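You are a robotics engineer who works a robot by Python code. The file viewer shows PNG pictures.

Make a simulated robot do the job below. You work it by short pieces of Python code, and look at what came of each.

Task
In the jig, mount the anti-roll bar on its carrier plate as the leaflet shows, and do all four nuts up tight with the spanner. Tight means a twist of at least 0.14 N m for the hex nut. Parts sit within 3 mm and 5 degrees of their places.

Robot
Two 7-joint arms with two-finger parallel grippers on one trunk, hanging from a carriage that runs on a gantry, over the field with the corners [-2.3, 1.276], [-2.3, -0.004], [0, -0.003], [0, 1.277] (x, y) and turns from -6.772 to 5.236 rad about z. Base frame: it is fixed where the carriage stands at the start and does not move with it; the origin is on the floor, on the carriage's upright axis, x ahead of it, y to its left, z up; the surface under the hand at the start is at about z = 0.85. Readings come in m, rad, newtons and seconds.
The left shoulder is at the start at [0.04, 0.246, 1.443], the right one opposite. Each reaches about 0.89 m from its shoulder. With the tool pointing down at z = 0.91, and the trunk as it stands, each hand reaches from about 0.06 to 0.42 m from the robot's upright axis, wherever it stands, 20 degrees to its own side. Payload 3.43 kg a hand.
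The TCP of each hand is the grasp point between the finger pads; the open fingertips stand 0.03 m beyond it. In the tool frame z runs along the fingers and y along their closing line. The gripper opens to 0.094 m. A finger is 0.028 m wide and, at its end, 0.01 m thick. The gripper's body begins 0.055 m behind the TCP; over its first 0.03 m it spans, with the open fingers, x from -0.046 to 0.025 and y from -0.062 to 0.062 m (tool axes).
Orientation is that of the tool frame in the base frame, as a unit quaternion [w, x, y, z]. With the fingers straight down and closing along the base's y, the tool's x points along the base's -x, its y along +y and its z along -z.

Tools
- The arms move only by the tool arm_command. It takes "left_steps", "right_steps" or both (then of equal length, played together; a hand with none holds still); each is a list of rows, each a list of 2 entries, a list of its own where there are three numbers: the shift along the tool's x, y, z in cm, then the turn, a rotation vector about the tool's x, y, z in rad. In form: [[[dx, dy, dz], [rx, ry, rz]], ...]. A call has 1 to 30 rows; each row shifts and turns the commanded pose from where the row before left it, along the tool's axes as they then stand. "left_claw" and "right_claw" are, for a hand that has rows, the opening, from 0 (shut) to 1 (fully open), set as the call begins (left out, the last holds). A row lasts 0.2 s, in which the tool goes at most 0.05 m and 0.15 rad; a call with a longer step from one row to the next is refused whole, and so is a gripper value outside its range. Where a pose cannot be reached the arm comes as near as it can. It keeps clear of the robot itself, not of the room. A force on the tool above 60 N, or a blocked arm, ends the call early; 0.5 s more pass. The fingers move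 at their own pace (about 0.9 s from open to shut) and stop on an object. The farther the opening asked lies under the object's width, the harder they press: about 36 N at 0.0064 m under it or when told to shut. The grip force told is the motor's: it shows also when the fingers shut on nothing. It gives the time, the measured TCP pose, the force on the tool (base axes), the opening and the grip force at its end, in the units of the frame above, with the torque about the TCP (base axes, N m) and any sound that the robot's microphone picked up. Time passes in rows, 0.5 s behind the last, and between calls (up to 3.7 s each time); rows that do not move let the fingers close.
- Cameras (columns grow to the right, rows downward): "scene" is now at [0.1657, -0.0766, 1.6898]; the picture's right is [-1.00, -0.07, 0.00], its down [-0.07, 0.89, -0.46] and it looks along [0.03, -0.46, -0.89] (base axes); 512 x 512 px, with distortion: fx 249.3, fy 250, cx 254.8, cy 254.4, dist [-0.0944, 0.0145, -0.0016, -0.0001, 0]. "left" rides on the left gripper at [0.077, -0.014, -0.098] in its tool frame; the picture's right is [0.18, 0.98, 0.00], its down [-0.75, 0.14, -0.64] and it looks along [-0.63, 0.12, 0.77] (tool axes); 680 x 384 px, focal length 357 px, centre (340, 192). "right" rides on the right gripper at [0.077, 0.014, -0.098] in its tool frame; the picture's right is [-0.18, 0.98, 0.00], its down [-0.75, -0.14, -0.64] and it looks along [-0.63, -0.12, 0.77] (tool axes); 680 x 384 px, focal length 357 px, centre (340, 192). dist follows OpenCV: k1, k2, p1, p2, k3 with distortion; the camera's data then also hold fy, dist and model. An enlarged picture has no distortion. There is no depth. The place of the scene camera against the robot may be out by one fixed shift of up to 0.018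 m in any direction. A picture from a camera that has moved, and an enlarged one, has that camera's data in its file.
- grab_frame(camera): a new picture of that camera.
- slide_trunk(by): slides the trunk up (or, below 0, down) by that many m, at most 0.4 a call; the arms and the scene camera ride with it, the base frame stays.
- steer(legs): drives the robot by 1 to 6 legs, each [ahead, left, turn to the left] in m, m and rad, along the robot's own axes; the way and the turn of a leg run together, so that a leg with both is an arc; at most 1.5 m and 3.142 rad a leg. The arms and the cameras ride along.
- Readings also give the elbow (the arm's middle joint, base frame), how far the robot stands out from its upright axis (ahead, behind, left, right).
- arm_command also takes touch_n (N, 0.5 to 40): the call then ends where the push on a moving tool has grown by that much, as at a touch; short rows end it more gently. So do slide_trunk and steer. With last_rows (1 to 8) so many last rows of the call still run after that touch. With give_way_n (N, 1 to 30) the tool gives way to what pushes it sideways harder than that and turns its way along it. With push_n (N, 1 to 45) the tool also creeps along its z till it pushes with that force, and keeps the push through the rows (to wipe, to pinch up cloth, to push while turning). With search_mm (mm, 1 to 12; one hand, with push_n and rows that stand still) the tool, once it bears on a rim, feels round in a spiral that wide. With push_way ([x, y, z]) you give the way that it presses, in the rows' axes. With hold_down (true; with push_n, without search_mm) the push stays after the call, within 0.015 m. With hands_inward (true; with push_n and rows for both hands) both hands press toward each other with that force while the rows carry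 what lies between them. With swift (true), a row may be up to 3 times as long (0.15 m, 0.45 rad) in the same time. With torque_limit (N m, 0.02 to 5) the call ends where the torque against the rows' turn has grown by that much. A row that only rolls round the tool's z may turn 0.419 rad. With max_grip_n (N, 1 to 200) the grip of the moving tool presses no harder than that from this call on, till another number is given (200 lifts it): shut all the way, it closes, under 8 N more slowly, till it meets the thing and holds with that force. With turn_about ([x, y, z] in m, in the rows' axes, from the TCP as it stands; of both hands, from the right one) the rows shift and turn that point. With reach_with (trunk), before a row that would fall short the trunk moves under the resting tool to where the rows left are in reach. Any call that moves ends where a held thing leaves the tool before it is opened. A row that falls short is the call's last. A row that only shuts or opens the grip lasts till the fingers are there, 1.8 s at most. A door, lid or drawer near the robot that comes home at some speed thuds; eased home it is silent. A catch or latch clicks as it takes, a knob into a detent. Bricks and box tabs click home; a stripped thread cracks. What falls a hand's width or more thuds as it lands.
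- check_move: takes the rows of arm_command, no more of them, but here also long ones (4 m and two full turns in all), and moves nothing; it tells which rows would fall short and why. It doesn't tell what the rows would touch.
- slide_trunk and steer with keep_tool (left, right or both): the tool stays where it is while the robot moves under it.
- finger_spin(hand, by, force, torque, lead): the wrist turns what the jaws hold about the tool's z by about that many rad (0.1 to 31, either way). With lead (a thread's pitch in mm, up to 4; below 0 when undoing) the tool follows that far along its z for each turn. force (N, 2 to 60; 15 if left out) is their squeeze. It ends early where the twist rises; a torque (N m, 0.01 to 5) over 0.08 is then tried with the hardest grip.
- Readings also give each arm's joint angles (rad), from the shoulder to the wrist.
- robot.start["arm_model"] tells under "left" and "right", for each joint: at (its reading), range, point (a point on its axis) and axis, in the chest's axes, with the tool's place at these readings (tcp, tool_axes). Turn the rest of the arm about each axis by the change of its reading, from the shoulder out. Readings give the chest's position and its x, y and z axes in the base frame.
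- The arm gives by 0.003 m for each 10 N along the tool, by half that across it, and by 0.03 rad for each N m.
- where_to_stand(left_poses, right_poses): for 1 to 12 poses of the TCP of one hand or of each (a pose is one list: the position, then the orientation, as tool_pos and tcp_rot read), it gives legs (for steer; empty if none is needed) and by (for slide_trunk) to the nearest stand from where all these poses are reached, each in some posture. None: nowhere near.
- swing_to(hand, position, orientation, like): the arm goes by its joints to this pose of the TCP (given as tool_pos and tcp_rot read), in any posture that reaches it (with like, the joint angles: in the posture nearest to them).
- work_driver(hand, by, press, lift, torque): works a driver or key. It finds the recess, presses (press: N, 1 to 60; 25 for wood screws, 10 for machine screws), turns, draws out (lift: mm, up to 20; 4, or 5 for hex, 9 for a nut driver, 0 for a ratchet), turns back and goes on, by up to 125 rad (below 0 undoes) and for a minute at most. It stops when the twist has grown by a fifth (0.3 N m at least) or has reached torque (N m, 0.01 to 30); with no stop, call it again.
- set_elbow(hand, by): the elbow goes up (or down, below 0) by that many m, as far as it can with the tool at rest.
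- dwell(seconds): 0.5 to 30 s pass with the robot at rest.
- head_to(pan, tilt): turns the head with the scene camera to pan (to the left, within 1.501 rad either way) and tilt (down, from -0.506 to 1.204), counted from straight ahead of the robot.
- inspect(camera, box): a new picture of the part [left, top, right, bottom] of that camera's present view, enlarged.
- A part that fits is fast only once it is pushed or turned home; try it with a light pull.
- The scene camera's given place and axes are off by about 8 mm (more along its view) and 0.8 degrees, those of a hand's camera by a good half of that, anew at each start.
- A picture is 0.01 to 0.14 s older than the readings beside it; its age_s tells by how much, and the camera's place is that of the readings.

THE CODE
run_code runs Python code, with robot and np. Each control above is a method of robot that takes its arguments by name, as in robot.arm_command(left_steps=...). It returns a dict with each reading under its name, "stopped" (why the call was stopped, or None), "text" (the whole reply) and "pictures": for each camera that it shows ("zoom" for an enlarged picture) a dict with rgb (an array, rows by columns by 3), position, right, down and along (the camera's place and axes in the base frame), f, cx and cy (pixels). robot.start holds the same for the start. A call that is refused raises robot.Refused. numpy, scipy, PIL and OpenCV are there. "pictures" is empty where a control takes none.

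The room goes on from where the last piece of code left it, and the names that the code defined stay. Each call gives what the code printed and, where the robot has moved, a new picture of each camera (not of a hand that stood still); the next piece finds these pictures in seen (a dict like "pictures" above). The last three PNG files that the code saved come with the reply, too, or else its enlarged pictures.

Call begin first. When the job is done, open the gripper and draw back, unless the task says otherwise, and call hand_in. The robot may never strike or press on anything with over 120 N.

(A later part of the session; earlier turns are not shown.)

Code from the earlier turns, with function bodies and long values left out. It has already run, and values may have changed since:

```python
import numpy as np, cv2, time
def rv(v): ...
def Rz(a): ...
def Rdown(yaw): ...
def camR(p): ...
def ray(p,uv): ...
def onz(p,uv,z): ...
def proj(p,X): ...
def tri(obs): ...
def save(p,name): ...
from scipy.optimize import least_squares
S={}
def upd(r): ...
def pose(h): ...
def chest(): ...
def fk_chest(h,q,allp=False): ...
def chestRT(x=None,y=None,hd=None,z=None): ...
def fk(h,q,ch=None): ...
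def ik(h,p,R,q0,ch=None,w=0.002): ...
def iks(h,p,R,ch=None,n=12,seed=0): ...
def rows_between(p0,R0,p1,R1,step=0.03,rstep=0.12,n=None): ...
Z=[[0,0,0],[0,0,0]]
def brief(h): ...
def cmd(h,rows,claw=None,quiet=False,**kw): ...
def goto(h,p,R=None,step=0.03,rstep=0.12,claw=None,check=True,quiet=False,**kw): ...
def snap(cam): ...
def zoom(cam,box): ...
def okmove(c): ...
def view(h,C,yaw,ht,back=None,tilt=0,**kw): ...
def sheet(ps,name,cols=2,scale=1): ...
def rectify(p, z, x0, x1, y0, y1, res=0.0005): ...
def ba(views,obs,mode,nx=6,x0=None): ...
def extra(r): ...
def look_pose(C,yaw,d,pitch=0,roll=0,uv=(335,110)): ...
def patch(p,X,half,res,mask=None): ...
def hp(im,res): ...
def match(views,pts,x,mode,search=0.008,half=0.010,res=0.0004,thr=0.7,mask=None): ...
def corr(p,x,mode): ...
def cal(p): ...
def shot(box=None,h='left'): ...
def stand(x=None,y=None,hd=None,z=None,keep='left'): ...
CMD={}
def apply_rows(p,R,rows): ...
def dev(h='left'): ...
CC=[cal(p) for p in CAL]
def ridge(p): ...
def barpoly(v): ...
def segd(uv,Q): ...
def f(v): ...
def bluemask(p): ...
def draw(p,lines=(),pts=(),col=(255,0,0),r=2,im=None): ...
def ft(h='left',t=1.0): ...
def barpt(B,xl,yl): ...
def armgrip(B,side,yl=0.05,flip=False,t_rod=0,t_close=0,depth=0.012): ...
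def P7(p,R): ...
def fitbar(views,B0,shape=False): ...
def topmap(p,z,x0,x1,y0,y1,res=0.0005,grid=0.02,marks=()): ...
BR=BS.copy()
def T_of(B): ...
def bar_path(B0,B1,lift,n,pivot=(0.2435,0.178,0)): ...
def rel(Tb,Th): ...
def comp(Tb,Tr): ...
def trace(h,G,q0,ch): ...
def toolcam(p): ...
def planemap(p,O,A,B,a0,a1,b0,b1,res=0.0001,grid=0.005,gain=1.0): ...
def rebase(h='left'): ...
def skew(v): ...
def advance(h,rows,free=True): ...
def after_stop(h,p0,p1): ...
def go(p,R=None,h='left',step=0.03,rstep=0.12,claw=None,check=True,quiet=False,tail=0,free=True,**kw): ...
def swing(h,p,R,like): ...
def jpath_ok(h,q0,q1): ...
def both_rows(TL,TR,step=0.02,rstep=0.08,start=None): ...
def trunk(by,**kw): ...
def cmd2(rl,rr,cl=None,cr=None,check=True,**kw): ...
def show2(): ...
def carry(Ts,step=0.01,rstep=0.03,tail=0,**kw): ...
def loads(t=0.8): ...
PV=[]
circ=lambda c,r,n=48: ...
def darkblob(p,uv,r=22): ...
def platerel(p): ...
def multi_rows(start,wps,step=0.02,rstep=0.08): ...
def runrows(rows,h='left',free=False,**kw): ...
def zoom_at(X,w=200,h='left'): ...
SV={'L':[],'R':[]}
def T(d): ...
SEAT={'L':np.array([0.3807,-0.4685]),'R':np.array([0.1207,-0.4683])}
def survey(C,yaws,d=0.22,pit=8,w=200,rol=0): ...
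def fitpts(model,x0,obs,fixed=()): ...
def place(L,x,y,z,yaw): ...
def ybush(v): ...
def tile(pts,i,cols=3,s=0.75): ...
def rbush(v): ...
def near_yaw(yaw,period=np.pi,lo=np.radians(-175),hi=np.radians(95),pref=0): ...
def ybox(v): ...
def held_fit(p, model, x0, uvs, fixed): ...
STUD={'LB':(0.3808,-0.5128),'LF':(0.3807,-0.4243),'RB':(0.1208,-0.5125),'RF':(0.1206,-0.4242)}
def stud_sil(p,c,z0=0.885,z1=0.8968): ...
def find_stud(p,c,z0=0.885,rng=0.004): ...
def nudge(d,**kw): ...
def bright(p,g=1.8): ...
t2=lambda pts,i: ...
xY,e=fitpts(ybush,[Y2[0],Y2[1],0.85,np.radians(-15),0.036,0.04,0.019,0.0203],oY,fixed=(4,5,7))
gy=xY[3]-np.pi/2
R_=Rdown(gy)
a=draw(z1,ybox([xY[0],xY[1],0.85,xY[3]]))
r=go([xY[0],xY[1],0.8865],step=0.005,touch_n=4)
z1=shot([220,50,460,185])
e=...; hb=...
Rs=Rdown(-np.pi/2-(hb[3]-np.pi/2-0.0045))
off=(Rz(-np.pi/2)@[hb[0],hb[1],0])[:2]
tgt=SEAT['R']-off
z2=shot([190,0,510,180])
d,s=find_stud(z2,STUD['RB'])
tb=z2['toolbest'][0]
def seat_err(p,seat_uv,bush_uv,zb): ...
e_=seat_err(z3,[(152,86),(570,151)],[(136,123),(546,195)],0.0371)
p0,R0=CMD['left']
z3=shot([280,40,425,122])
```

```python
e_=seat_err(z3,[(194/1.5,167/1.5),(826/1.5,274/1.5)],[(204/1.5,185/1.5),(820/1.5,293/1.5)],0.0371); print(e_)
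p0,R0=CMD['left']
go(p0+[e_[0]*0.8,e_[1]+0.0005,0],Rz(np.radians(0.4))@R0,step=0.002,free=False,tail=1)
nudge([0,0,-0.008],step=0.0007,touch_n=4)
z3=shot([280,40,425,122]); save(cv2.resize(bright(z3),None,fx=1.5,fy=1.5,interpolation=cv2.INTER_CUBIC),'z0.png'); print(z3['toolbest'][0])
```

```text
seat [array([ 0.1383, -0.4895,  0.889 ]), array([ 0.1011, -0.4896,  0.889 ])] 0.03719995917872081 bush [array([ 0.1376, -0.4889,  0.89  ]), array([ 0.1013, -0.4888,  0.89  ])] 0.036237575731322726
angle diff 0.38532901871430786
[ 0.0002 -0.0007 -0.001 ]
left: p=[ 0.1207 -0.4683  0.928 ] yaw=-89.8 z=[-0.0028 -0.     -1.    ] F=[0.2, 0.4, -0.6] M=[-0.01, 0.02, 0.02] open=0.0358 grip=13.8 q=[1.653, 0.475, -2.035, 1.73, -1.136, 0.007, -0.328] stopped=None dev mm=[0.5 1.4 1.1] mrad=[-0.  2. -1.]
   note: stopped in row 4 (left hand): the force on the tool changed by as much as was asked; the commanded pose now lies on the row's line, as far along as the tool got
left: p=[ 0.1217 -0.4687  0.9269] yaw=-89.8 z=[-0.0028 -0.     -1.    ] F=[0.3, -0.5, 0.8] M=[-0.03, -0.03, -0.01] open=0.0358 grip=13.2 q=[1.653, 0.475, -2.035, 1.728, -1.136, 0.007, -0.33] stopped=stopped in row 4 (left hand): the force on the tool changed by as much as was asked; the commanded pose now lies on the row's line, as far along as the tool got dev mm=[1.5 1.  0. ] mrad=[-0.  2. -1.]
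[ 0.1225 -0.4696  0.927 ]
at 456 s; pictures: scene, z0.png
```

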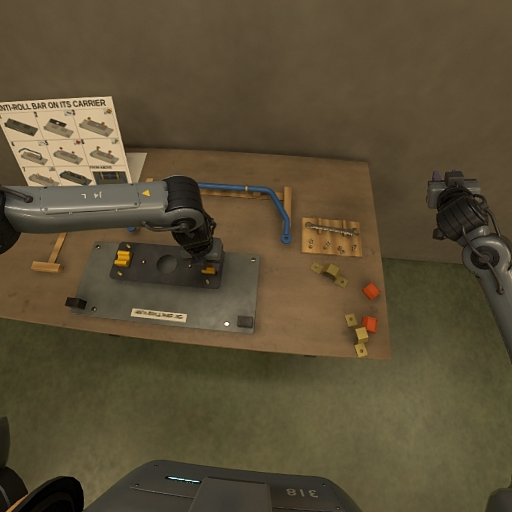

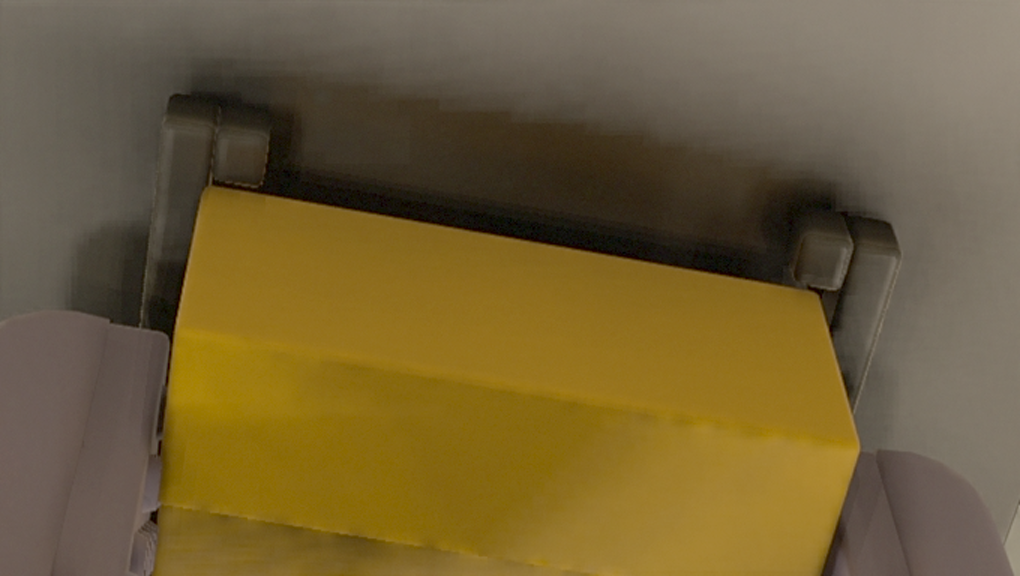

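```python
nudge([-0.0008,0.0002,0.0004],step=0.001,tail=1)
nudge([0,0,-0.008],step=0.0007,touch_n=4)
z3=shot([280,40,425,122]); save(cv2.resize(bright(z3),None,fx=1.5,fy=1.5,interpolation=cv2.INTER_CUBIC),'z0.png'); print(z3['toolbest'][0])
```

```text
left: p=[ 0.1193 -0.4692  0.9265] yaw=-89.8 z=[-0.0028 -0.     -1.    ] F=[-0.2, 0.3, 0.4] M=[-0.04, -0.01, 0.0] open=0.0358 grip=13.3 q=[1.653, 0.473, -2.035, 1.726, -1.138, 0.007, -0.33] stopped=None dev mm=[-0.1  0.3 -0.8] mrad=[-0.  2. -1.]
   note: stopped in row 12 (left hand): the force on the tool changed by as much as was asked; the commanded pose now lies on the row's line, as far along as the tool got
left: p=[ 0.1204 -0.4682  0.9225] yaw=-89.8 z=[-0.0014 -0.0014 -1.    ] F=[0.0, -0.1, 0.7] M=[-0.01, -0.07, -0.01] open=0.0358 grip=13.3 q=[1.642, 0.469, -2.037, 1.721, -1.131, 0.0, -0.332] stopped=stopped in row 12 (left hand): the force on the tool changed by as much as was asked; the commanded pose now lies on the row's line, as far along as the tool got dev mm=[1.  1.3 0. ] mrad=[-2.  1. -1.]
[ 0.1205 -0.4688  0.9217]
at 459 s; pictures: scene, left, z0.png
```

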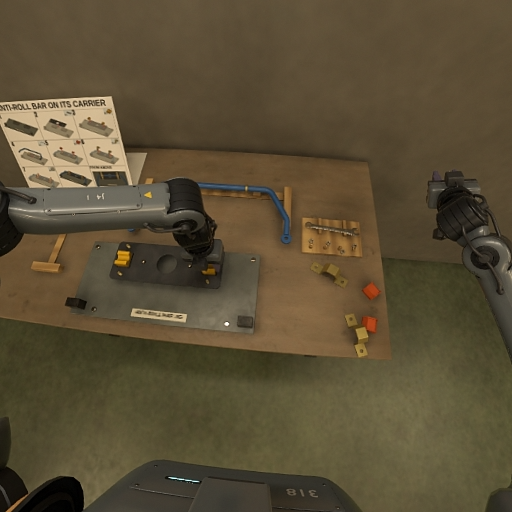

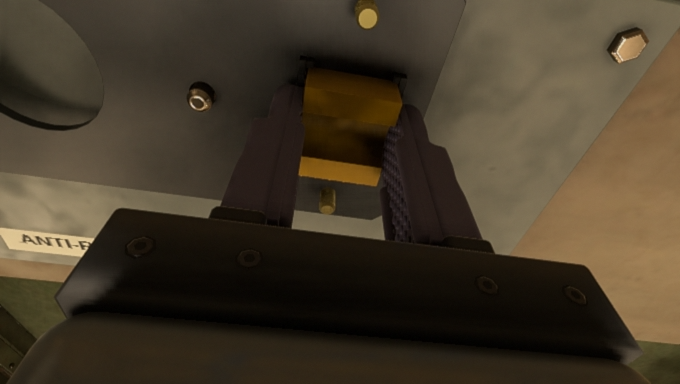

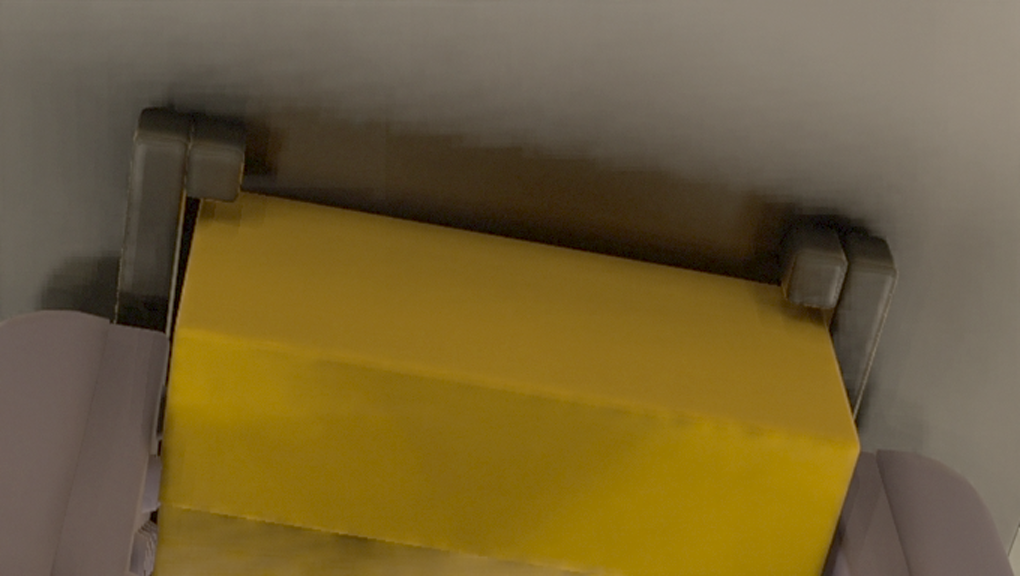

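```python
cmd('left',[Z]*3,claw=0.5,max_grip_n=200)
nudge([0,0,0.05],step=0.01,quiet=True)
go([0.15,-0.50,1.03],Rdown(np.radians(-90)),step=0.04,claw=1,quiet=True)
stand(x=0,y=0,hd=-100,z=1.27,keep=None); rebase('left'); rebase('right')
BV3=[]
for C,yaw,d,pit,rol in [((0.36,-0.66,0.88),-170,0.27,-5,0),((0.33,-0.68,0.88),-60,0.27,-12,-10),((0.30,-0.70,0.88),80,0.30,-8,0),((0.15,-0.74,0.88),90,0.30,0,0),((-0.03,-0.68,0.88),60,0.28,-5,0),((-0.05,-0.64,0.88),0,0.27,-5,0)]:
    p_,R_=look_pose(C,yaw,d,pit,rol,uv=(335,120))
    try:
        go(p_,R_,step=0.04,rstep=0.14,tail=1,quiet=True); BV3.append(shot())
    except RuntimeError as e: print(yaw,str(e)[:120])
B3=fitbar(BV3,BR); print(barpoly(B3))
sheet([draw(p,[barpoly(B3)]) for p in BV3],'z0.png',cols=2)
```

```text
left: p=[ 0.1204 -0.4682  0.9225] yaw=-89.8 z=[-0.0014 -0.0014 -1.    ] F=[0.4, 0.6, 0.5] M=[-0.01, -0.01, -0.02] open=0.0468 grip=0.1 q=[1.642, 0.469, -2.037, 1.721, -1.131, 0.0, -0.332] stopped=None
stand [-0.003, 0.0018, -1.745] [-0.0008, 0.0003, 1.2723]
-60 check_move: left hand would fall short: row 5, 6, 7, 8, 9, 10, 11, 12, 13, 14 (row 5: joint 3 at its end (1 is at the sh
80 check_move: left hand would fall short: row 8, 9, 10, 11, 12, 13, 14 (row 8: joint 3, 7 at its end (1 is at the shoulder
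90 check_move: left hand would fall short: row 8, 9, 10, 11, 12, 13 (row 8: joint 3, 7 at its end (1 is at the shoulder); s
60 check_move: left hand would fall short: row 11, 12, 13, 14, 15, 16, 17 (row 11: joint 3, 7 at its end (1 is at the shoul
bar fit [ 0.1537 -0.7589  0.8837  0.0048  0.0105 -0.0011] 0.2013592467848223
[[-0.0896 -0.5807  0.8872]
 [-0.0899 -0.6496  0.8868]
 [-0.031  -0.7587  0.8857]
 [ 0.3384 -0.7591  0.8818]
 [ 0.3976 -0.6501  0.8817]
 [ 0.3974 -0.5812  0.882 ]]
at 474 s; pictures: scene, right, left, z0.png
```

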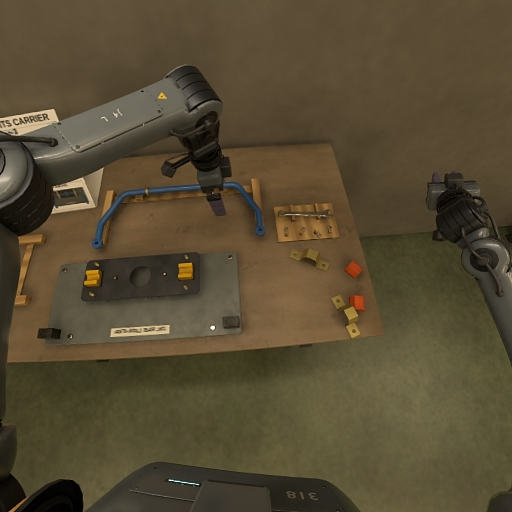

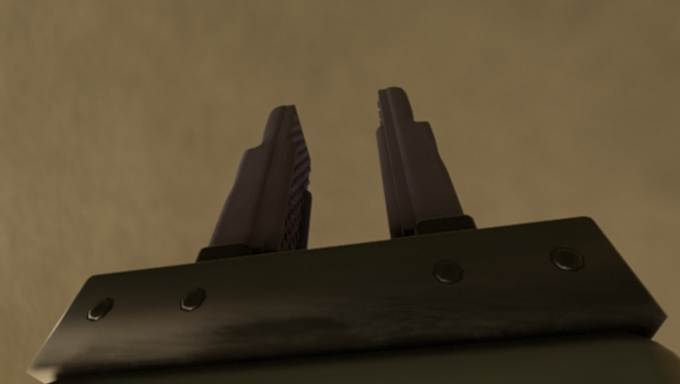

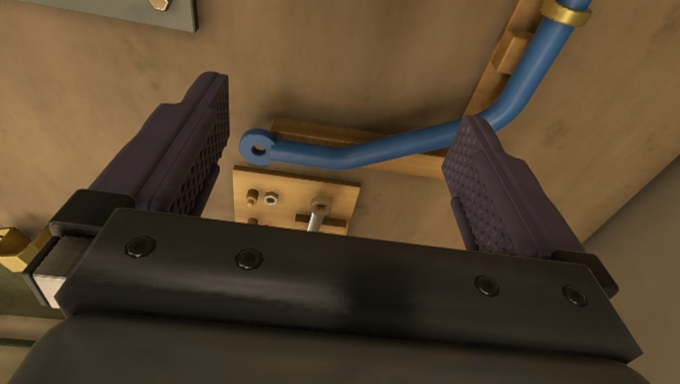

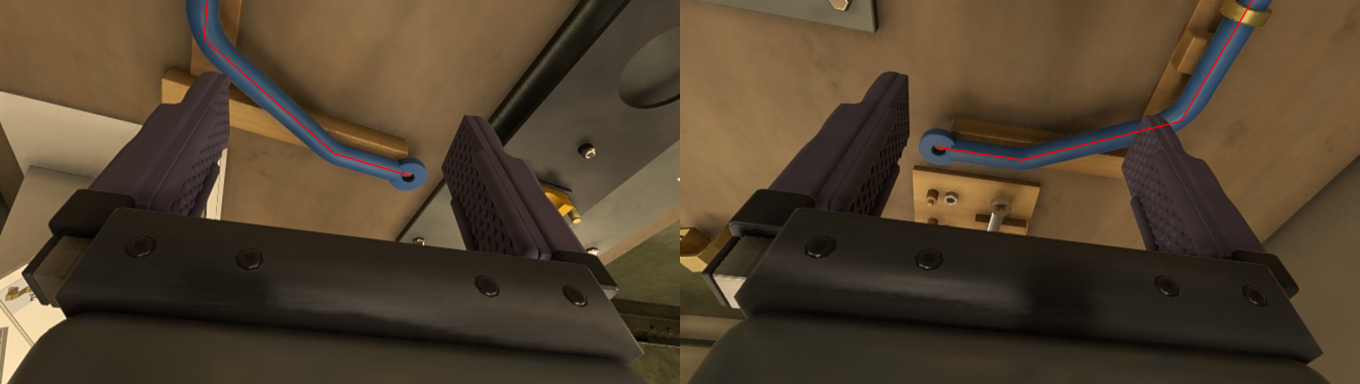

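```python
for C,yaw,d,pit,rol in [((-0.02,-0.70,0.88),50,0.28,-8,0),((0.15,-0.75,0.88),85,0.30,-8,0),((0.30,-0.72,0.88),85,0.30,-15,0),((0.26,-0.72,0.88),30,0.28,-12,-10)]:
    p_,R_=look_pose(C,yaw,d,pit,rol,uv=(335,120))
    try:
        go(p_,R_,step=0.04,rstep=0.14,tail=1,quiet=True); BV3.append(shot())
    except RuntimeError as e: print(yaw,str(e)[:120])
B3=fitbar(BV3,BR,shape=True); print(barpoly(B3))
sheet([draw(p,[barpoly(B3)]) for p in BV3[2:]],'z0.png',cols=2)
print('postL',tri([(CC[0],(600,14)),(CC[15],(624,49))]),tri([(PV[2],(579,201)),(CC[15],(640,62))]))
sheet([topmap(p,0.895,-0.03,0.07,-0.37,-0.27,0.0003,0.01) for p in (CC[2],CC[10],SV['R'][3] if False else seen['scene'])]+[topmap(p,0.895,0.44,0.54,-0.37,-0.27,0.0003,0.01) for p in (CC[15],PV[2],CC[5])],'z1.png',cols=3)
```

```text
bar fit [ 0.152  -0.7597  0.8841  0.0069  0.0064 -0.005   0.1851  0.2432  0.1101] 0.4222577683252975
[[-0.0906 -0.5805  0.8868]
 [-0.0906 -0.6484  0.8864]
 [-0.0331 -0.7588  0.8852]
 [ 0.3371 -0.7606  0.8829]
 [ 0.3958 -0.6508  0.8833]
 [ 0.3964 -0.5829  0.8837]]
postL (array([ 0.476 , -0.3344,  0.8629]), [0.0013394228389357245, 0.0013394228389359524]) (array([ 0.501 , -0.3241,  0.8747]), [0.023094447559109117, 0.023094447559108965])
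at 481 s; pictures: scene, left, z0.png, z1.png
```

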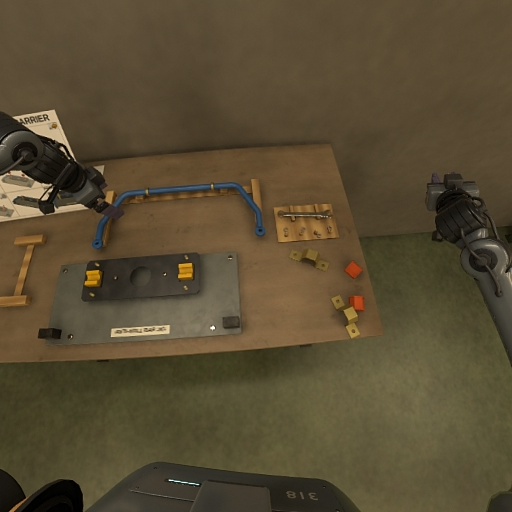

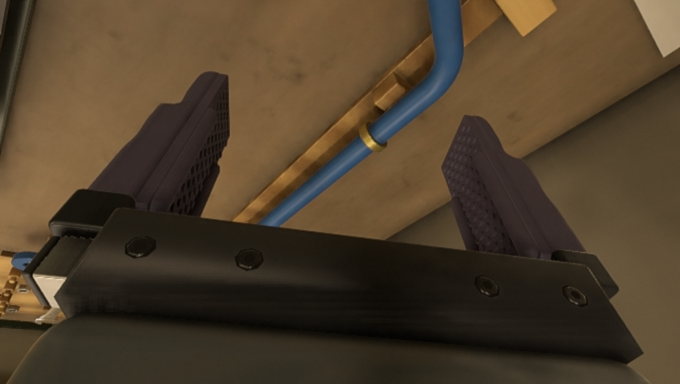

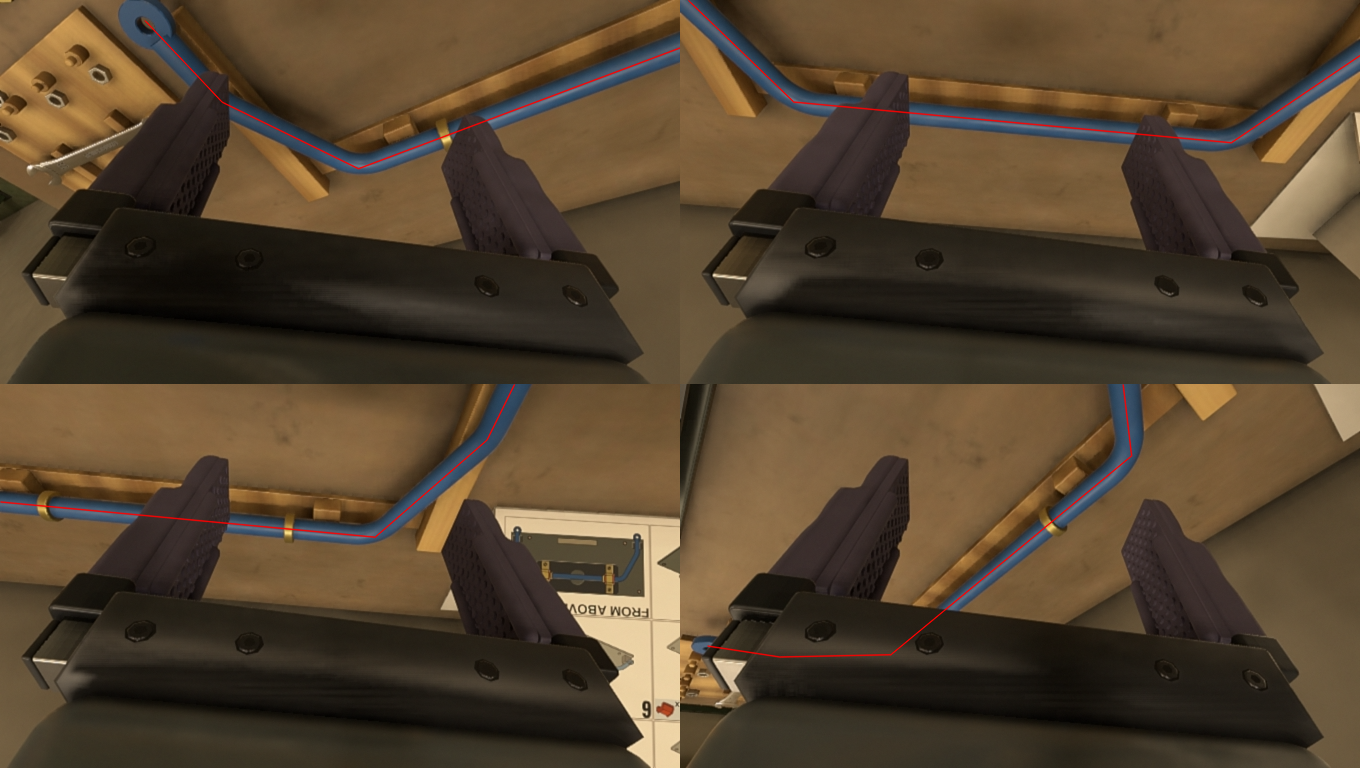

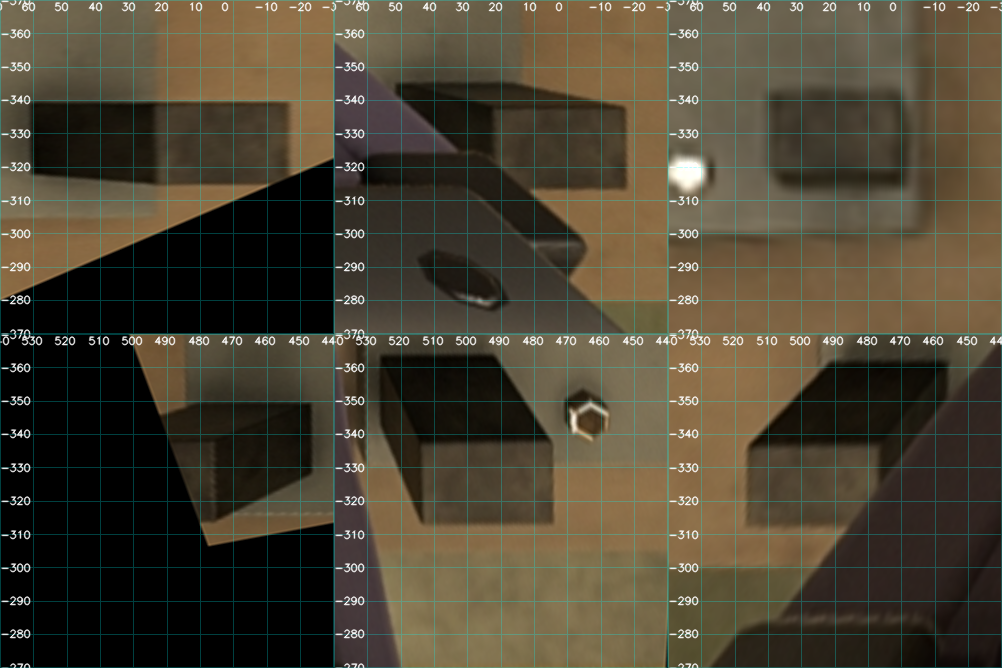

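```python
B3[9:11]=[0.2435,0.178]
cR=tri([(BV3[4],(46,120)),(BV3[2],(445,133)),(BV3[1],(564,14))]); cL=tri([(BV3[4],(290,143)),(BV3[5],(370,137))]); print(cR,cL)
BF=B3.copy(); BF[:6]=[0.2507,-0.4684,0.904,0,0,-0.0008]
def lean(B,side,yl,flip,tilt_vec,depth):
    P_,R=armgrip(B,side,yl=yl,flip=flip,depth=0.03)
    t=np.array([tilt_vec[0],tilt_vec[1],0.]); ax=np.cross([0,0,-1],t); R=rv(np.radians(ax))@R
    return P_-R[:,2]*(0.03-depth),R
seedOut={'left':np.array([1.5,0.4,-2.0,0.9,-1.1,0,0]),'right':np.array([1.5,0.4,-2.0,0.9,-1.1,0,0])}
def tr2(h,G,q0,ch,B0=B3):
    Tr=rel(T_of(B0),G); q=q0.copy(); o=[]
    for Tb in [T_of(B0)]+bar_path(B0,BF,0.04,3)+[T_of(BF)]:
        p_,R_=comp(Tb,Tr); q,e,er,mg=ik(h,p_,R_,q,ch); o.append((q,e+er*0.1,mg))
    return o
for hd,zt in((-90,1.27),(-90,1.32)):
    ch=chestRT(0,0,np.radians(hd),zt); print(hd,zt)
    for h,side,flips,tvs in(('left',1,(False,True),((0,-20),(8,-15))),('right',-1,(False,True),((0,-20),(5,-15)))):
        for flip in flips:
            for tv in tvs:
                G=lean(B3,side,0.05,flip,tv,0.011); q0=seedOut[h].copy(); best=None
                for q7 in(-1.5,0,1.5):
                    q0[6]=q7; o=tr2(h,G,q0,ch); sc=min(a[2] for a in o)-50*max(a[1] for a in o)
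                    if best is None or sc>best[0]: best=(sc,o)
                o=best[1]; print(' ',h,flip,tv,'err %.3f'%max(a[1] for a in o),'mg',np.round([a[2] for a in o],2),o[0][0].round(1),o[-1][0].round(1))
```

```text
(array([ 0.0455, -0.7563,  0.8862]), [0.0010153824124512392, 0.0009536136062225635, 0.00159470705590839]) (array([ 0.2589, -0.7556,  0.8862]), [0.0006833295407046424, 0.0006833295407047223])
-90 1.27
  left False (0, -20) err 0.000 mg [0.43 0.4  0.39 0.36 0.42 0.47] [ 1.4  0.6 -1.6  0.8 -1.  -0.1  1.3] [-0.5  1.8  0.   2.  -0.7 -0.2  1.6]
  left False (8, -15) err 0.000 mg [0.34 0.3  0.31 0.26 0.18 0.28] [ 1.4  0.4 -1.7  0.6 -1.1 -0.1  1.3] [ 1.2  1.4 -1.5  2.  -1.2 -0.4  1.6]
  left True (0, -20) err 0.000 mg [0.47 0.43 0.41 0.36 0.42 0.46] [ 1.4  0.6 -1.7  0.8 -1.  -0.  -1.8] [-0.5  1.8  0.   2.  -0.7 -0.2 -1.6]
  left True (8, -15) err 0.000 mg [0.37 0.33 0.32 0.26 0.18 0.28] [ 1.5  0.4 -1.8  0.6 -1.1 -0.  -1.8] [ 1.3  1.4 -1.5  2.  -1.2 -0.4 -1.5]
  right False (0, -20) err 0.000 mg [0.37 0.35 0.3  0.15 0.04 0.15] [ 1.  -0.  -0.5  0.7 -0.9 -1.2  0.8] [ 0.4  0.1 -1.   1.9  0.2 -1.9  0.3]
  right False (5, -15) err 0.000 mg [0.31 0.36 0.34 0.32 0.14 0.2 ] [ 1.5 -0.1 -2.   0.5 -1.   0.2  1.8] [ 1.6  0.1 -1.9  1.8 -1.2 -0.3  2.8]
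  right True (0, -20) err 0.000 mg [0.4  0.35 0.21 0.14 0.04 0.14] [ 1.1 -0.  -0.8  0.6 -1.  -0.9 -2. ] [ 0.2 -0.1 -0.7  1.9 -0.4 -1.9 -2.5]
  right True (5, -15) err 0.000 mg [0.31 0.36 0.38 0.39 0.39 0.38] [ 1.5 -0.1 -2.   0.5 -1.   0.3 -1.3] [ 1.7  0.1 -2.   1.9 -1.1 -0.3 -0.3]
-90 1.32
  left False (0, -20) err 0.000 mg [0.49 0.44 0.45 0.45 0.5  0.56] [ 1.2  0.5 -1.4  0.6 -1.  -0.2  1.1] [ 0.5  1.5 -1.   2.  -0.8 -0.4  1.4]
  left False (8, -15) err 0.000 mg [0.37 0.35 0.35 0.33 0.31 0.41] [ 1.4  0.3 -1.9  0.4 -1.   0.1  1.3] [ 1.   1.4 -1.4  1.9 -1.1 -0.5  1.5]
  left True (0, -20) err 0.000 mg [0.55 0.49 0.47 0.46 0.5  0.56] [ 1.3  0.5 -1.7  0.7 -0.9 -0.  -1.9] [ 0.6  1.5 -1.   2.  -0.8 -0.4 -1.8]
  left True (8, -15) err 0.000 mg [0.4  0.39 0.36 0.33 0.31 0.41] [ 1.4  0.3 -2.   0.4 -1.   0.1 -1.8] [ 1.   1.4 -1.4  1.9 -1.1 -0.5 -1.6]
  right False (0, -20) err 0.000 mg [0.36 0.37 0.31 0.28 0.17 0.28] [ 1.  -0.  -0.6  0.6 -0.7 -1.1  0.7] [ 0.3  0.1 -1.   1.8  0.2 -1.7  0.3]
  right False (5, -15) err 0.000 mg [0.22 0.29 0.35 0.32 0.22 0.28] [ 1.4 -0.2 -2.3  0.4 -0.8  0.5  2. ] [ 1.4  0.1 -1.9  1.8 -1.2 -0.5  2.7]
  right True (0, -20) err 0.000 mg [0.26 0.39 0.32 0.26 0.16 0.26] [ 1.3 -0.1 -1.9  0.4 -1.  -0.  -1.4] [ 0.2 -0.  -0.7  1.8 -0.6 -1.7 -2.3]
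  right True (5, -15) err 0.000 mg [0.2  0.29 0.39 0.39 0.37 0.37] [ 1.4 -0.2 -2.4  0.4 -0.8  0.5 -1.1] [ 1.5  0.1 -2.   1.8 -1.1 -0.4 -0.4]
at 481 s; pictures: none, as the robot has not moved
```

```python
B3[0]=0.1522; B3[1]=-0.7593; B3[3:6]=[0.003,0.002,-0.003]; B3[2]=0.8842
GL=lean(B3,1,0.07,True,(19,-15),0.011); GR=lean(B3,-1,0.03,True,(4,-16),0.011)
ch=chestRT(0,0,np.radians(-90),1.29)
oL=tr2('left',GL,np.array([1.5,0.4,-1.8,0.6,-1.1,0,-1.8]),ch); oR=tr2('right',GR,np.array([1.5,-0.1,-2,0.5,-1,0.3,-1.3]),ch)
for o in(oL,oR): print(max(a[1] for a in o),np.round([a[2] for a in o],2),o[0][0].round(2),o[-1][0].round(2))
go([0.22,-0.58,1.03],Rdown(np.radians(-40)),step=0.04,quiet=True)
go([0.22,-0.58,1.03],Rdown(np.radians(-125)),step=0.04,quiet=True)
stand(hd=-90,z=1.29,keep=None); rebase('left'); rebase('right')
tpR=np.array([-0.33,-0.55,1.06]); q,e,er,mg=ik('right',tpR,GR[1],np.array([1.7,0.5,-2,1.5,-1.1,0,-0.8])); print(q,e,mg)
print(jpath_ok('right',np.array(S['right_joint angles']),q)[:2])
swing('right',tpR,GR[1],q)
```

```text
3.157524281380926e-05 [0.31 0.27 0.26 0.21 0.11 0.22] [ 1.37  0.43 -1.66  0.72 -1.16 -0.38 -1.79] [ 1.32  1.37 -1.69  2.06 -1.25 -0.64 -1.41]
0.002912979672191712 [0.   0.1  0.37 0.38 0.37 0.36] [ 1.42 -0.26 -2.57  0.29 -0.71  0.63 -0.98] [ 1.63  0.03 -1.99  1.73 -1.11 -0.29 -0.38]
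stand [0.0003, 0.004, -1.567] [-0.0004, 0.0004, 1.2878]
[ 1.9263  0.982  -1.9743  1.7595 -1.1813  0.0275 -1.2748] 5.4169522721245296e-06 0.28478949084940774
(np.float64(0.15258240122521674), np.float64(0.002832904050304119))
right: p=[-0.3293 -0.5494  1.0582] yaw=-61.6 z=[ 0.0707 -0.2737 -0.9592] F=[0.3, -0.9, 1.2] M=[-0.02, 0.02, 0.01] open=0.0311 grip=0.0 q=[1.878, 0.99, -1.901, 1.752, -1.216, 0.012, -1.292] stopped=None dev mm=[ 0.7  0.6 -1.8] mrad=[ 2. -1.  4.] [-0.5138, -0.2439, 1.3374]
at 492 s; pictures: scene, right, left
```

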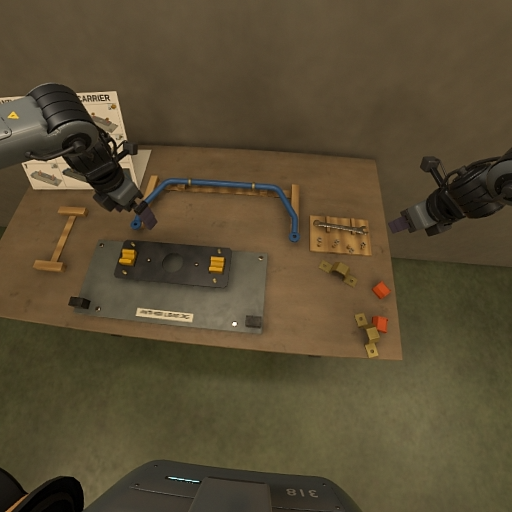

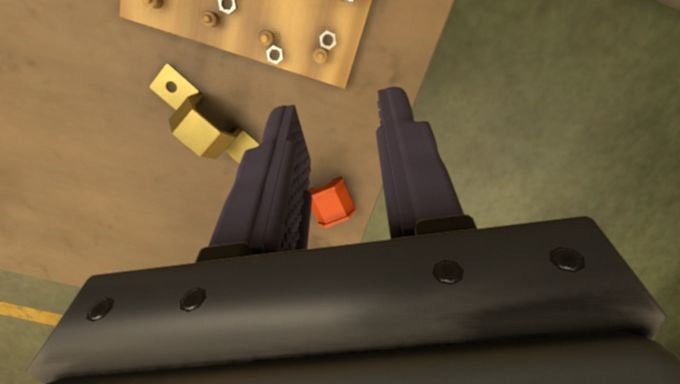

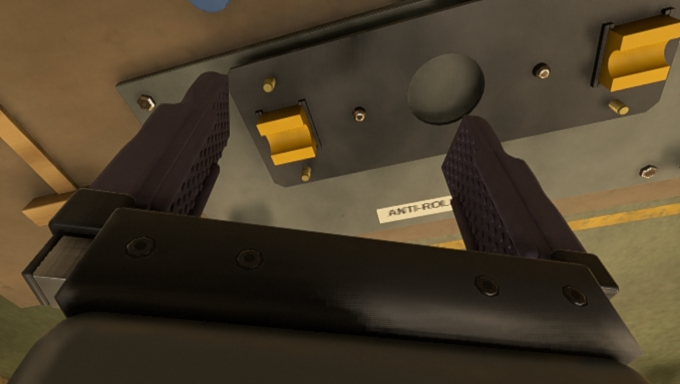

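```python
stand(hd=-85,keep='both'); rebase('left'); rebase('right')
go(GR[0]-0.07*GR[1][:,2],GR[1],h='right',step=0.03,claw=0.33)
go(GL[0]-0.07*GL[1][:,2],GL[1],h='left',step=0.03,claw=0.33)
go(GR[0]-0.035*GR[1][:,2],GR[1],h='right',step=0.01)
go(GL[0]-0.035*GL[1][:,2],GL[1],h='left',step=0.01)
HL=rel(T_of(B3),GL); HR=rel(T_of(B3),GR)
Ts=[T_of(B3)]+bar_path(B3,BF,0.04,3)+[T_of(BF)]
rl,rr=both_rows([comp(T,HL) for T in Ts],[comp(T,HR) for T in Ts],0.03,0.1); print(len(rl),robot.check_move(left_steps=rl,right_steps=rr)['text'])
sheet([draw(shot(),[barpoly(B3)]),draw(snap('right'),[barpoly(B3)])],'z0.png')
```

```text
stand [-0.0005, -0.0009, -1.488] [0.0009, 0.0009, 1.292]
right: p=[-0.0565 -0.7044  0.9696] yaw=-62.0 z=[ 0.0681 -0.273  -0.9596] F=[0.3, -0.6, -0.7] M=[0.0, 0.02, -0.02] open=0.0311 grip=0.0 q=[1.574, 0.138, -1.915, 0.817, -1.073, 0.082, -1.22] stopped=None dev mm=[-0.6  0.2 -0. ] mrad=[ 1. -1. -1.]
left: p=[ 0.3444 -0.6659  0.9675] yaw=-119.0 z=[ 0.3202 -0.2527 -0.913 ] F=[-0.2, 0.3, -0.1] M=[0.0, -0.01, -0.02] open=0.0311 grip=0.2 q=[1.695, 0.271, -2.246, 0.942, -1.093, 0.04, -1.4] stopped=None dev mm=[-0.6  0.7  1.2] mrad=[ 2.  0. -0.]
right: p=[-0.0507 -0.7129  0.9376] yaw=-61.9 z=[ 0.069  -0.2757 -0.9588] F=[-0.5, 0.0, 0.4] M=[0.03, -0.02, -0.01] open=0.0311 grip=0.1 q=[1.518, 0.063, -1.953, 0.665, -1.03, 0.126, -1.267] stopped=None dev mm=[1.  0.6 0.6] mrad=[-0.  0. -2.]
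left: p=[ 0.3589 -0.6743  0.9336] yaw=-119.0 z=[ 0.3186 -0.2537 -0.9133] F=[-0.4, 0.4, -0.2] M=[0.02, -0.01, 0.01] open=0.0311 grip=0.0 q=[1.618, 0.241, -2.262, 0.812, -1.042, 0.063, -1.456] stopped=None dev mm=[1.2 1.2 0.3] mrad=[ 0.  3. -2.]
18 every row is in reach
at 500 s; pictures: scene, right, left, z0.png
```

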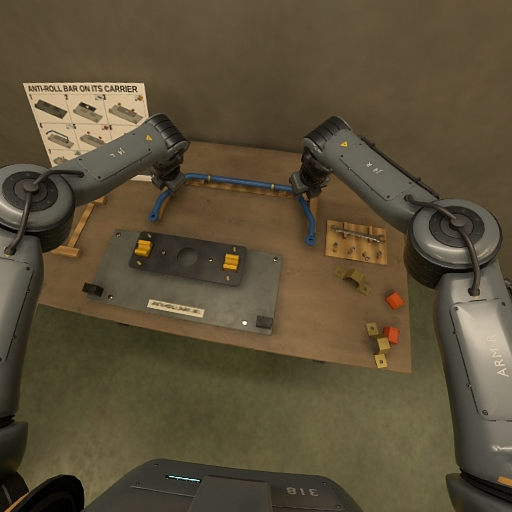

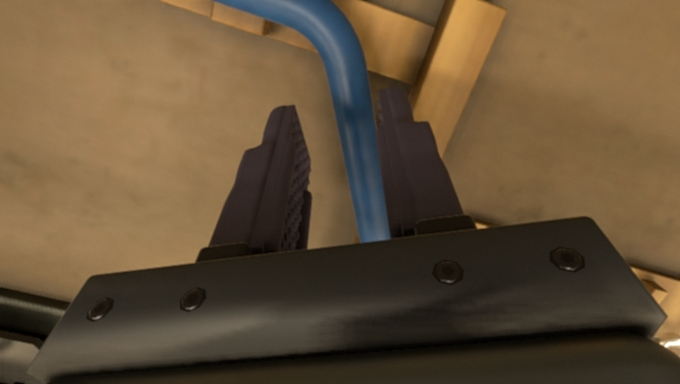

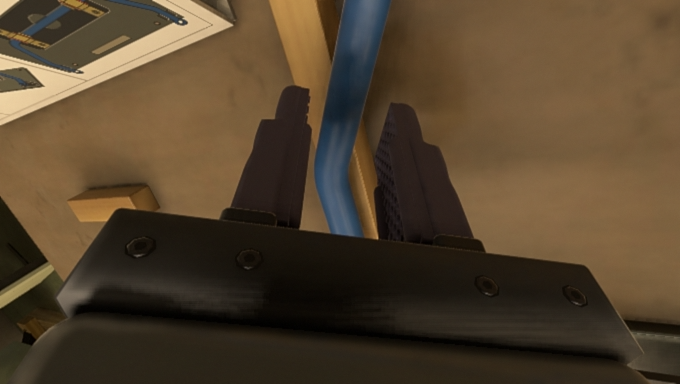

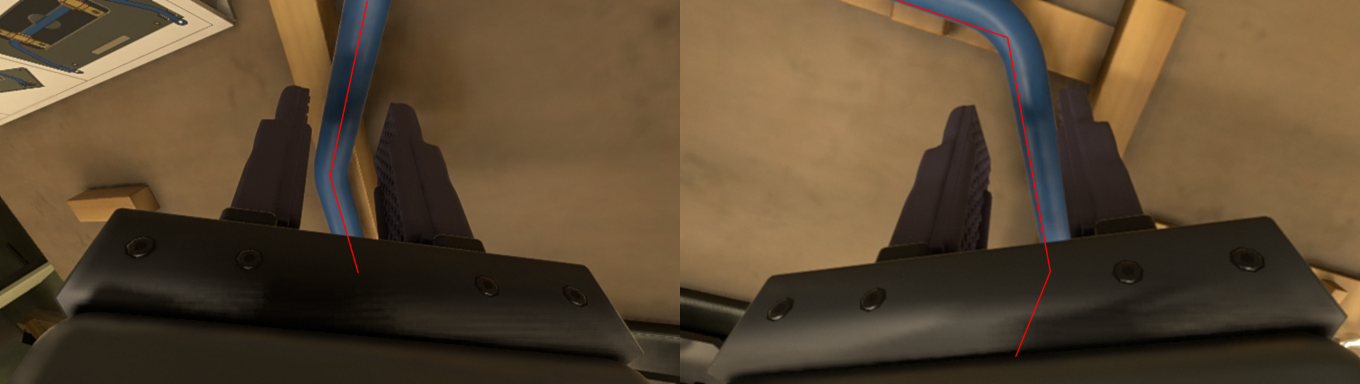

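```python
pr=snap('right'); t,R=pr['tool']; op=S['right_opening']/2+0.0013
print('tips nominal',proj(pr,[t+R@[0.014,-op,0.03],t+R@[0.014,op,0.03],t+R@[-0.014,-op,0.03]]))
pl=shot(); t2_,R2_=pl['toolbest']; print('left tips',proj(pl,[t2_+R2_@[0.014,-op,0.03],t2_+R2_@[0.014,op,0.03],t2_+R2_@[-0.014,op,0.03]]))
zz=zoom('right',[260,60,440,200]); save(bright(zz,1.5),'z0.png'); print(proj(zz,[t+R@[0.014,-op,0.03],t+R@[0.014,op,0.03],t+R@[-0.014,-op,0.03]]))
zz2=shot([260,60,440,200]); save(bright(zz2,1.5),'z1.png'); print(proj(zz2,[t2_+R2_@[0.014,-op,0.03],t2_+R2_@[0.014,op,0.03],t2_+R2_@[-0.014,op,0.03]]))
print(R.T@(barpt(B3,-0.201,0.03)-t), R.T@(pr['position']-t))
```

```text
tips nominal [[287.9817 119.1004]
 [371.9149 104.6331]
 [305.2279 174.1606]]
left tips [[307.7297  89.0579]
 [390.1174 103.1628]
 [373.7128 158.6663]]
[[169.9217 162.1475]
 [400.1377 122.4658]
 [217.2254 313.1693]]
[[224.0874  79.7453]
 [450.0644 118.4329]
 [405.069  270.6708]]
[-0.0007  0.0022  0.0549] [ 0.0782  0.0159 -0.0977]
at 500 s; pictures: z0.png, z1.png
```

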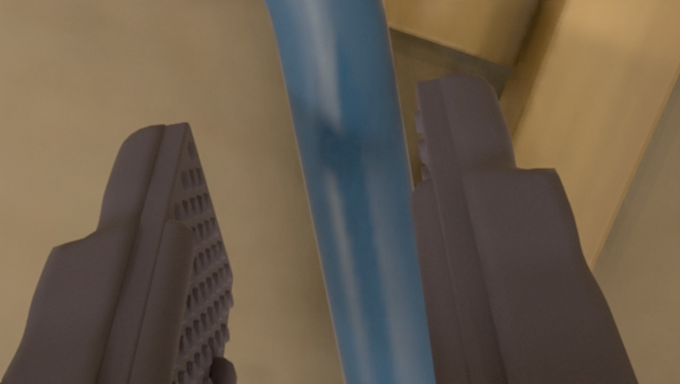

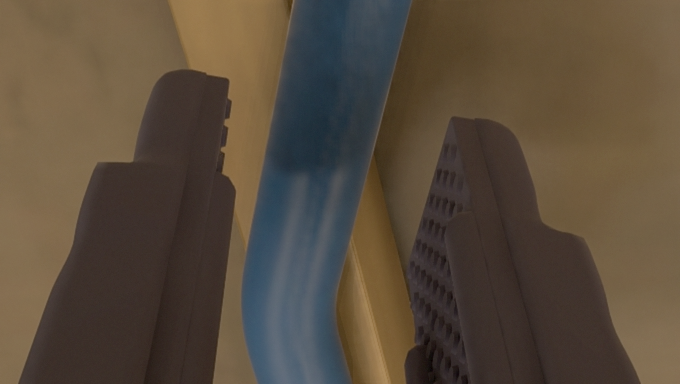

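```python
def rcam(p,x):
    q=dict(p); t,R=p['tool']; Rc=R.T@camR(p); q['position']=np.array([0.077,0.014,-0.098])+x; q['right'],q['down'],q['along']=Rc.T; return q
tips=np.array([[0.014,-op,0.03],[0.014,op,0.03],[-0.014,-op,0.03]]); uv=np.array([(188,123),(417,83),(233,275)])-[[2,0],[-2,0],[0,0]]
s=least_squares(lambda x:(proj(rcam(zz,x),tips)-uv).ravel(),np.zeros(3),x_scale=0.001); XR=s.x; print(XR,s.fun)
for u in((342,100),(365,230),(388,380)): print(onz(rcam(zz,XR),u,0.0549))
tl=toolcam(zz2)
for u in((340,60),(318,170),(300,260)): print('left',onz(tl,u,0.054))
```

```text
[-0.0024 -0.0013 -0.0039] [ 1.6792 -0.6549 -1.514  -1.3022 -0.1377  2.2411]
[0.0017 0.0046 0.0549]
[-0.0248  0.0045  0.0549]
[-0.0627  0.0037  0.0549]
left [0.0098 0.0015 0.054 ]
left [-0.0114  0.0016  0.054 ]
left [-0.0315  0.0017  0.054 ]
at 500 s; pictures: none, as the robot has not moved
```

```python
GR2=(GR[0]+0.004*GR[1][:,1],GR[1]); GL2=(GL[0]+0.0015*GL[1][:,1],GL[1])
ok=True
for h,G in(('left',GL2),('right',GR2)):
    go(G[0]-0.028*G[1][:,2],G[1],h=h,step=0.005,free=False,quiet=True)
    r=go(G[0],G[1],h=h,step=0.002,touch_n=3,free=False); ok&=not r['stopped']
```

```text
left: p=[ 0.3677 -0.6842  0.8995] yaw=-119.0 z=[ 0.3202 -0.2527 -0.913 ] F=[0.0, 0.6, 0.2] M=[-0.01, -0.01, 0.01] open=0.0311 grip=0.2 q=[1.504, 0.182, -2.246, 0.606, -1.009, 0.087, -1.546] stopped=None dev mm=[ 0.6  0.3 -1.2] mrad=[ 2.  1. -2.]
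right: p=[-0.0533 -0.7257  0.9032] yaw=-61.6 z=[ 0.0736 -0.2801 -0.9571] F=[-0.6, 0.2, 0.3] M=[-0.01, -0.03, 0.04] open=0.0311 grip=0.0 q=[1.456, -0.04, -2.066, 0.452, -0.956, 0.251, -1.302] stopped=None dev mm=[ 0.2 -0.4  0. ] mrad=[-5. -4.  3.]
at 508 s; pictures: scene, right, left
```

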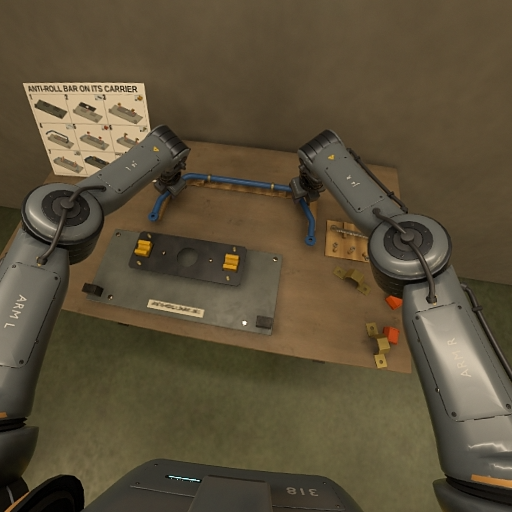

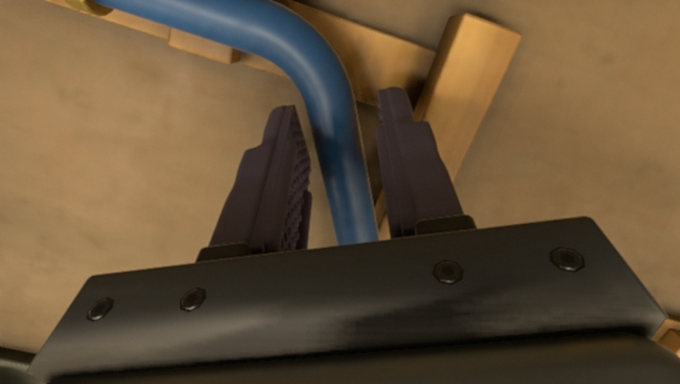

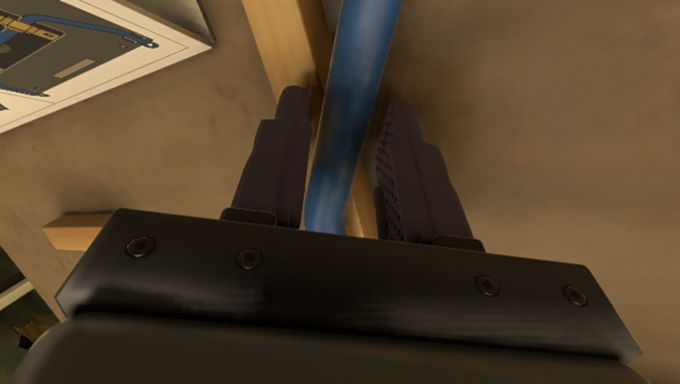

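```python
cmd2([Z]*6,[Z]*6,0,0,max_grip_n=200); show2()
B4=B3.copy(); B4[0]-=0.002
HL=rel(T_of(B4),CMD['left']); HR=rel(T_of(B4),CMD['right'])
pb,Rb=T_of(B4)
carry([(pb+[0,0,0.022],Rb)],step=0.002,tail=3); print(loads())
```

```text
left: p=[ 0.3668 -0.6842  0.8997] yaw=-119.9 z=[ 0.323  -0.2526 -0.9121] F=[2.5, -1.6, -0.2] M=[0.0, 0.04, -0.53] open=0.0189 grip=36.6 q=[1.508, 0.183, -2.25, 0.614, -1.007, 0.089, -1.557] stopped=None dev mm=[-0.3  0.3 -1. ] mrad=[  8.  -6. -18.]
right: p=[-0.0522 -0.7259  0.9029] yaw=-60.5 z=[ 0.0786 -0.2761 -0.9579] F=[0.6, -0.2, 0.4] M=[-0.13, -0.14, 0.74] open=0.019 grip=35.7 q=[1.457, -0.038, -2.07, 0.457, -0.955, 0.257, -1.314] stopped=None dev mm=[ 1.3 -0.6 -0.3] mrad=[-3. -3. 24.]
(' l: z=0.9198 F=[2.3, 1.4, -7.4] M=[0.1, 0.07, -0.55] r: z=0.9235 F=[-2.4, -0.1, -9.8] M=[-0.02, 0.17, 0.57]', -17.200000000000003)
at 514 s; pictures: scene, right, left
```

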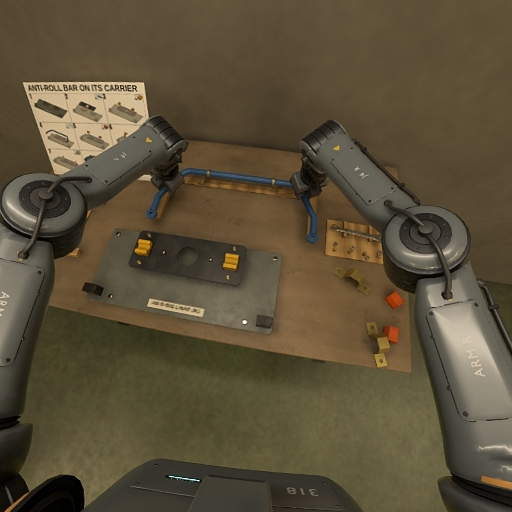

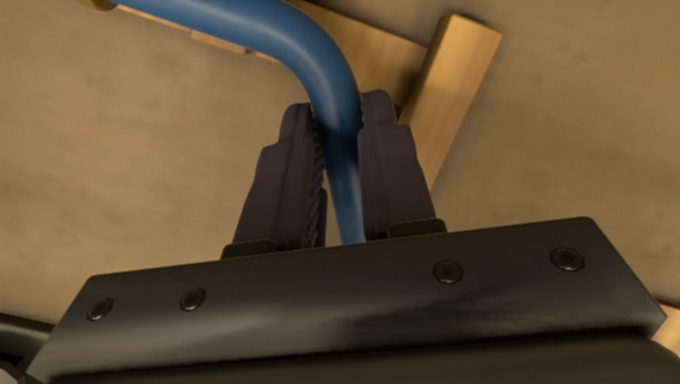

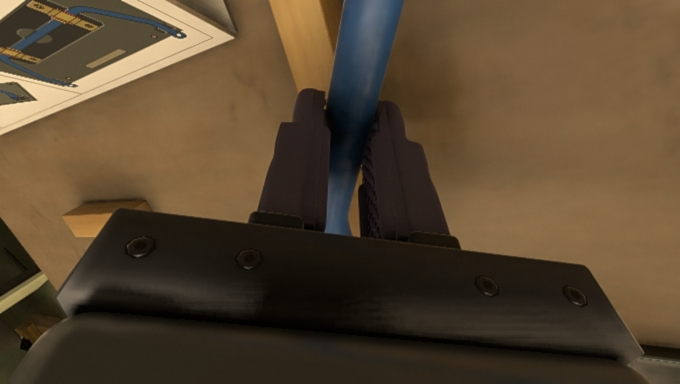

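```python
Tb=(pb+[0,0,0.022],Rb)
HL=rel(Tb,(CMD['left'][0],Rz(np.radians(-1.1))@CMD['left'][1])); HR=rel(Tb,(CMD['right'][0],Rz(np.radians(1.2))@CMD['right'][1]))
pf,Rf=T_of(BF)
carry([(pb+[0,0.003,0.035],Rb)],step=0.005,rstep=0.01); print(loads())
carry([(pb+[0.005,0.03,0.058],Rb)],step=0.008)
carry([(pf+[0,-0.02,0.042],Rf)],step=0.013)
carry([(pf+[0,0,0.025],Rf)],step=0.006,tail=2); print(loads()); show2()
robot.head_to(pan=0.55,tilt=1.2)
p=snap('scene'); print(proj(p,[[0.38,-0.468,0.91],[0.12,-0.468,0.91]]))
Z2=[]
for X in([0.38,-0.468,0.915],[0.12,-0.468,0.915]):
    u,v=proj(p,X)[0]; Z2.append(zoom('scene',[u-36,v-36,u+36,v+36]))
sheet(Z2,'z0.png',scale=1.5)
```

```text
(' l: z=0.934 F=[2.3, 0.1, -8.2] M=[0.01, -0.01, -0.11] r: z=0.9378 F=[-3.4, 0.2, -8.9] M=[0.07, 0.18, 0.22]', -17.1)
(' l: z=0.9439 F=[3.5, 0.3, -8.1] M=[-0.05, -0.13, -0.09] r: z=0.9445 F=[-2.5, -0.2, -8.6] M=[0.17, 0.11, 0.11]', -16.7)
left: p=[ 0.4659 -0.3898  0.9439] yaw=-119.6 z=[ 0.3174 -0.2663 -0.9102] F=[3.5, 0.3, -8.1] M=[-0.05, -0.13, -0.09] open=0.0188 grip=36.0 q=[1.81, 1.22, -2.173, 2.061, -1.208, -0.529, -1.351] stopped=None dev mm=[-1.5  3.3 -1.8] mrad=[-6.  4.  5.]
right: p=[ 0.0458 -0.4329  0.9445] yaw=-60.2 z=[ 0.0763 -0.2696 -0.96  ] F=[-2.5, -0.2, -8.6] M=[0.17, 0.11, 0.11] open=0.0188 grip=35.7 q=[1.63, 0.164, -1.892, 1.834, -1.225, -0.309, -0.349] stopped=None dev mm=[-1.1  1.9 -3. ] mrad=[7. 3. 6.]
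[[215.891  201.38  ]
 [291.3442 251.0066]]
at 525 s; pictures: scene, right, left, z0.png
```

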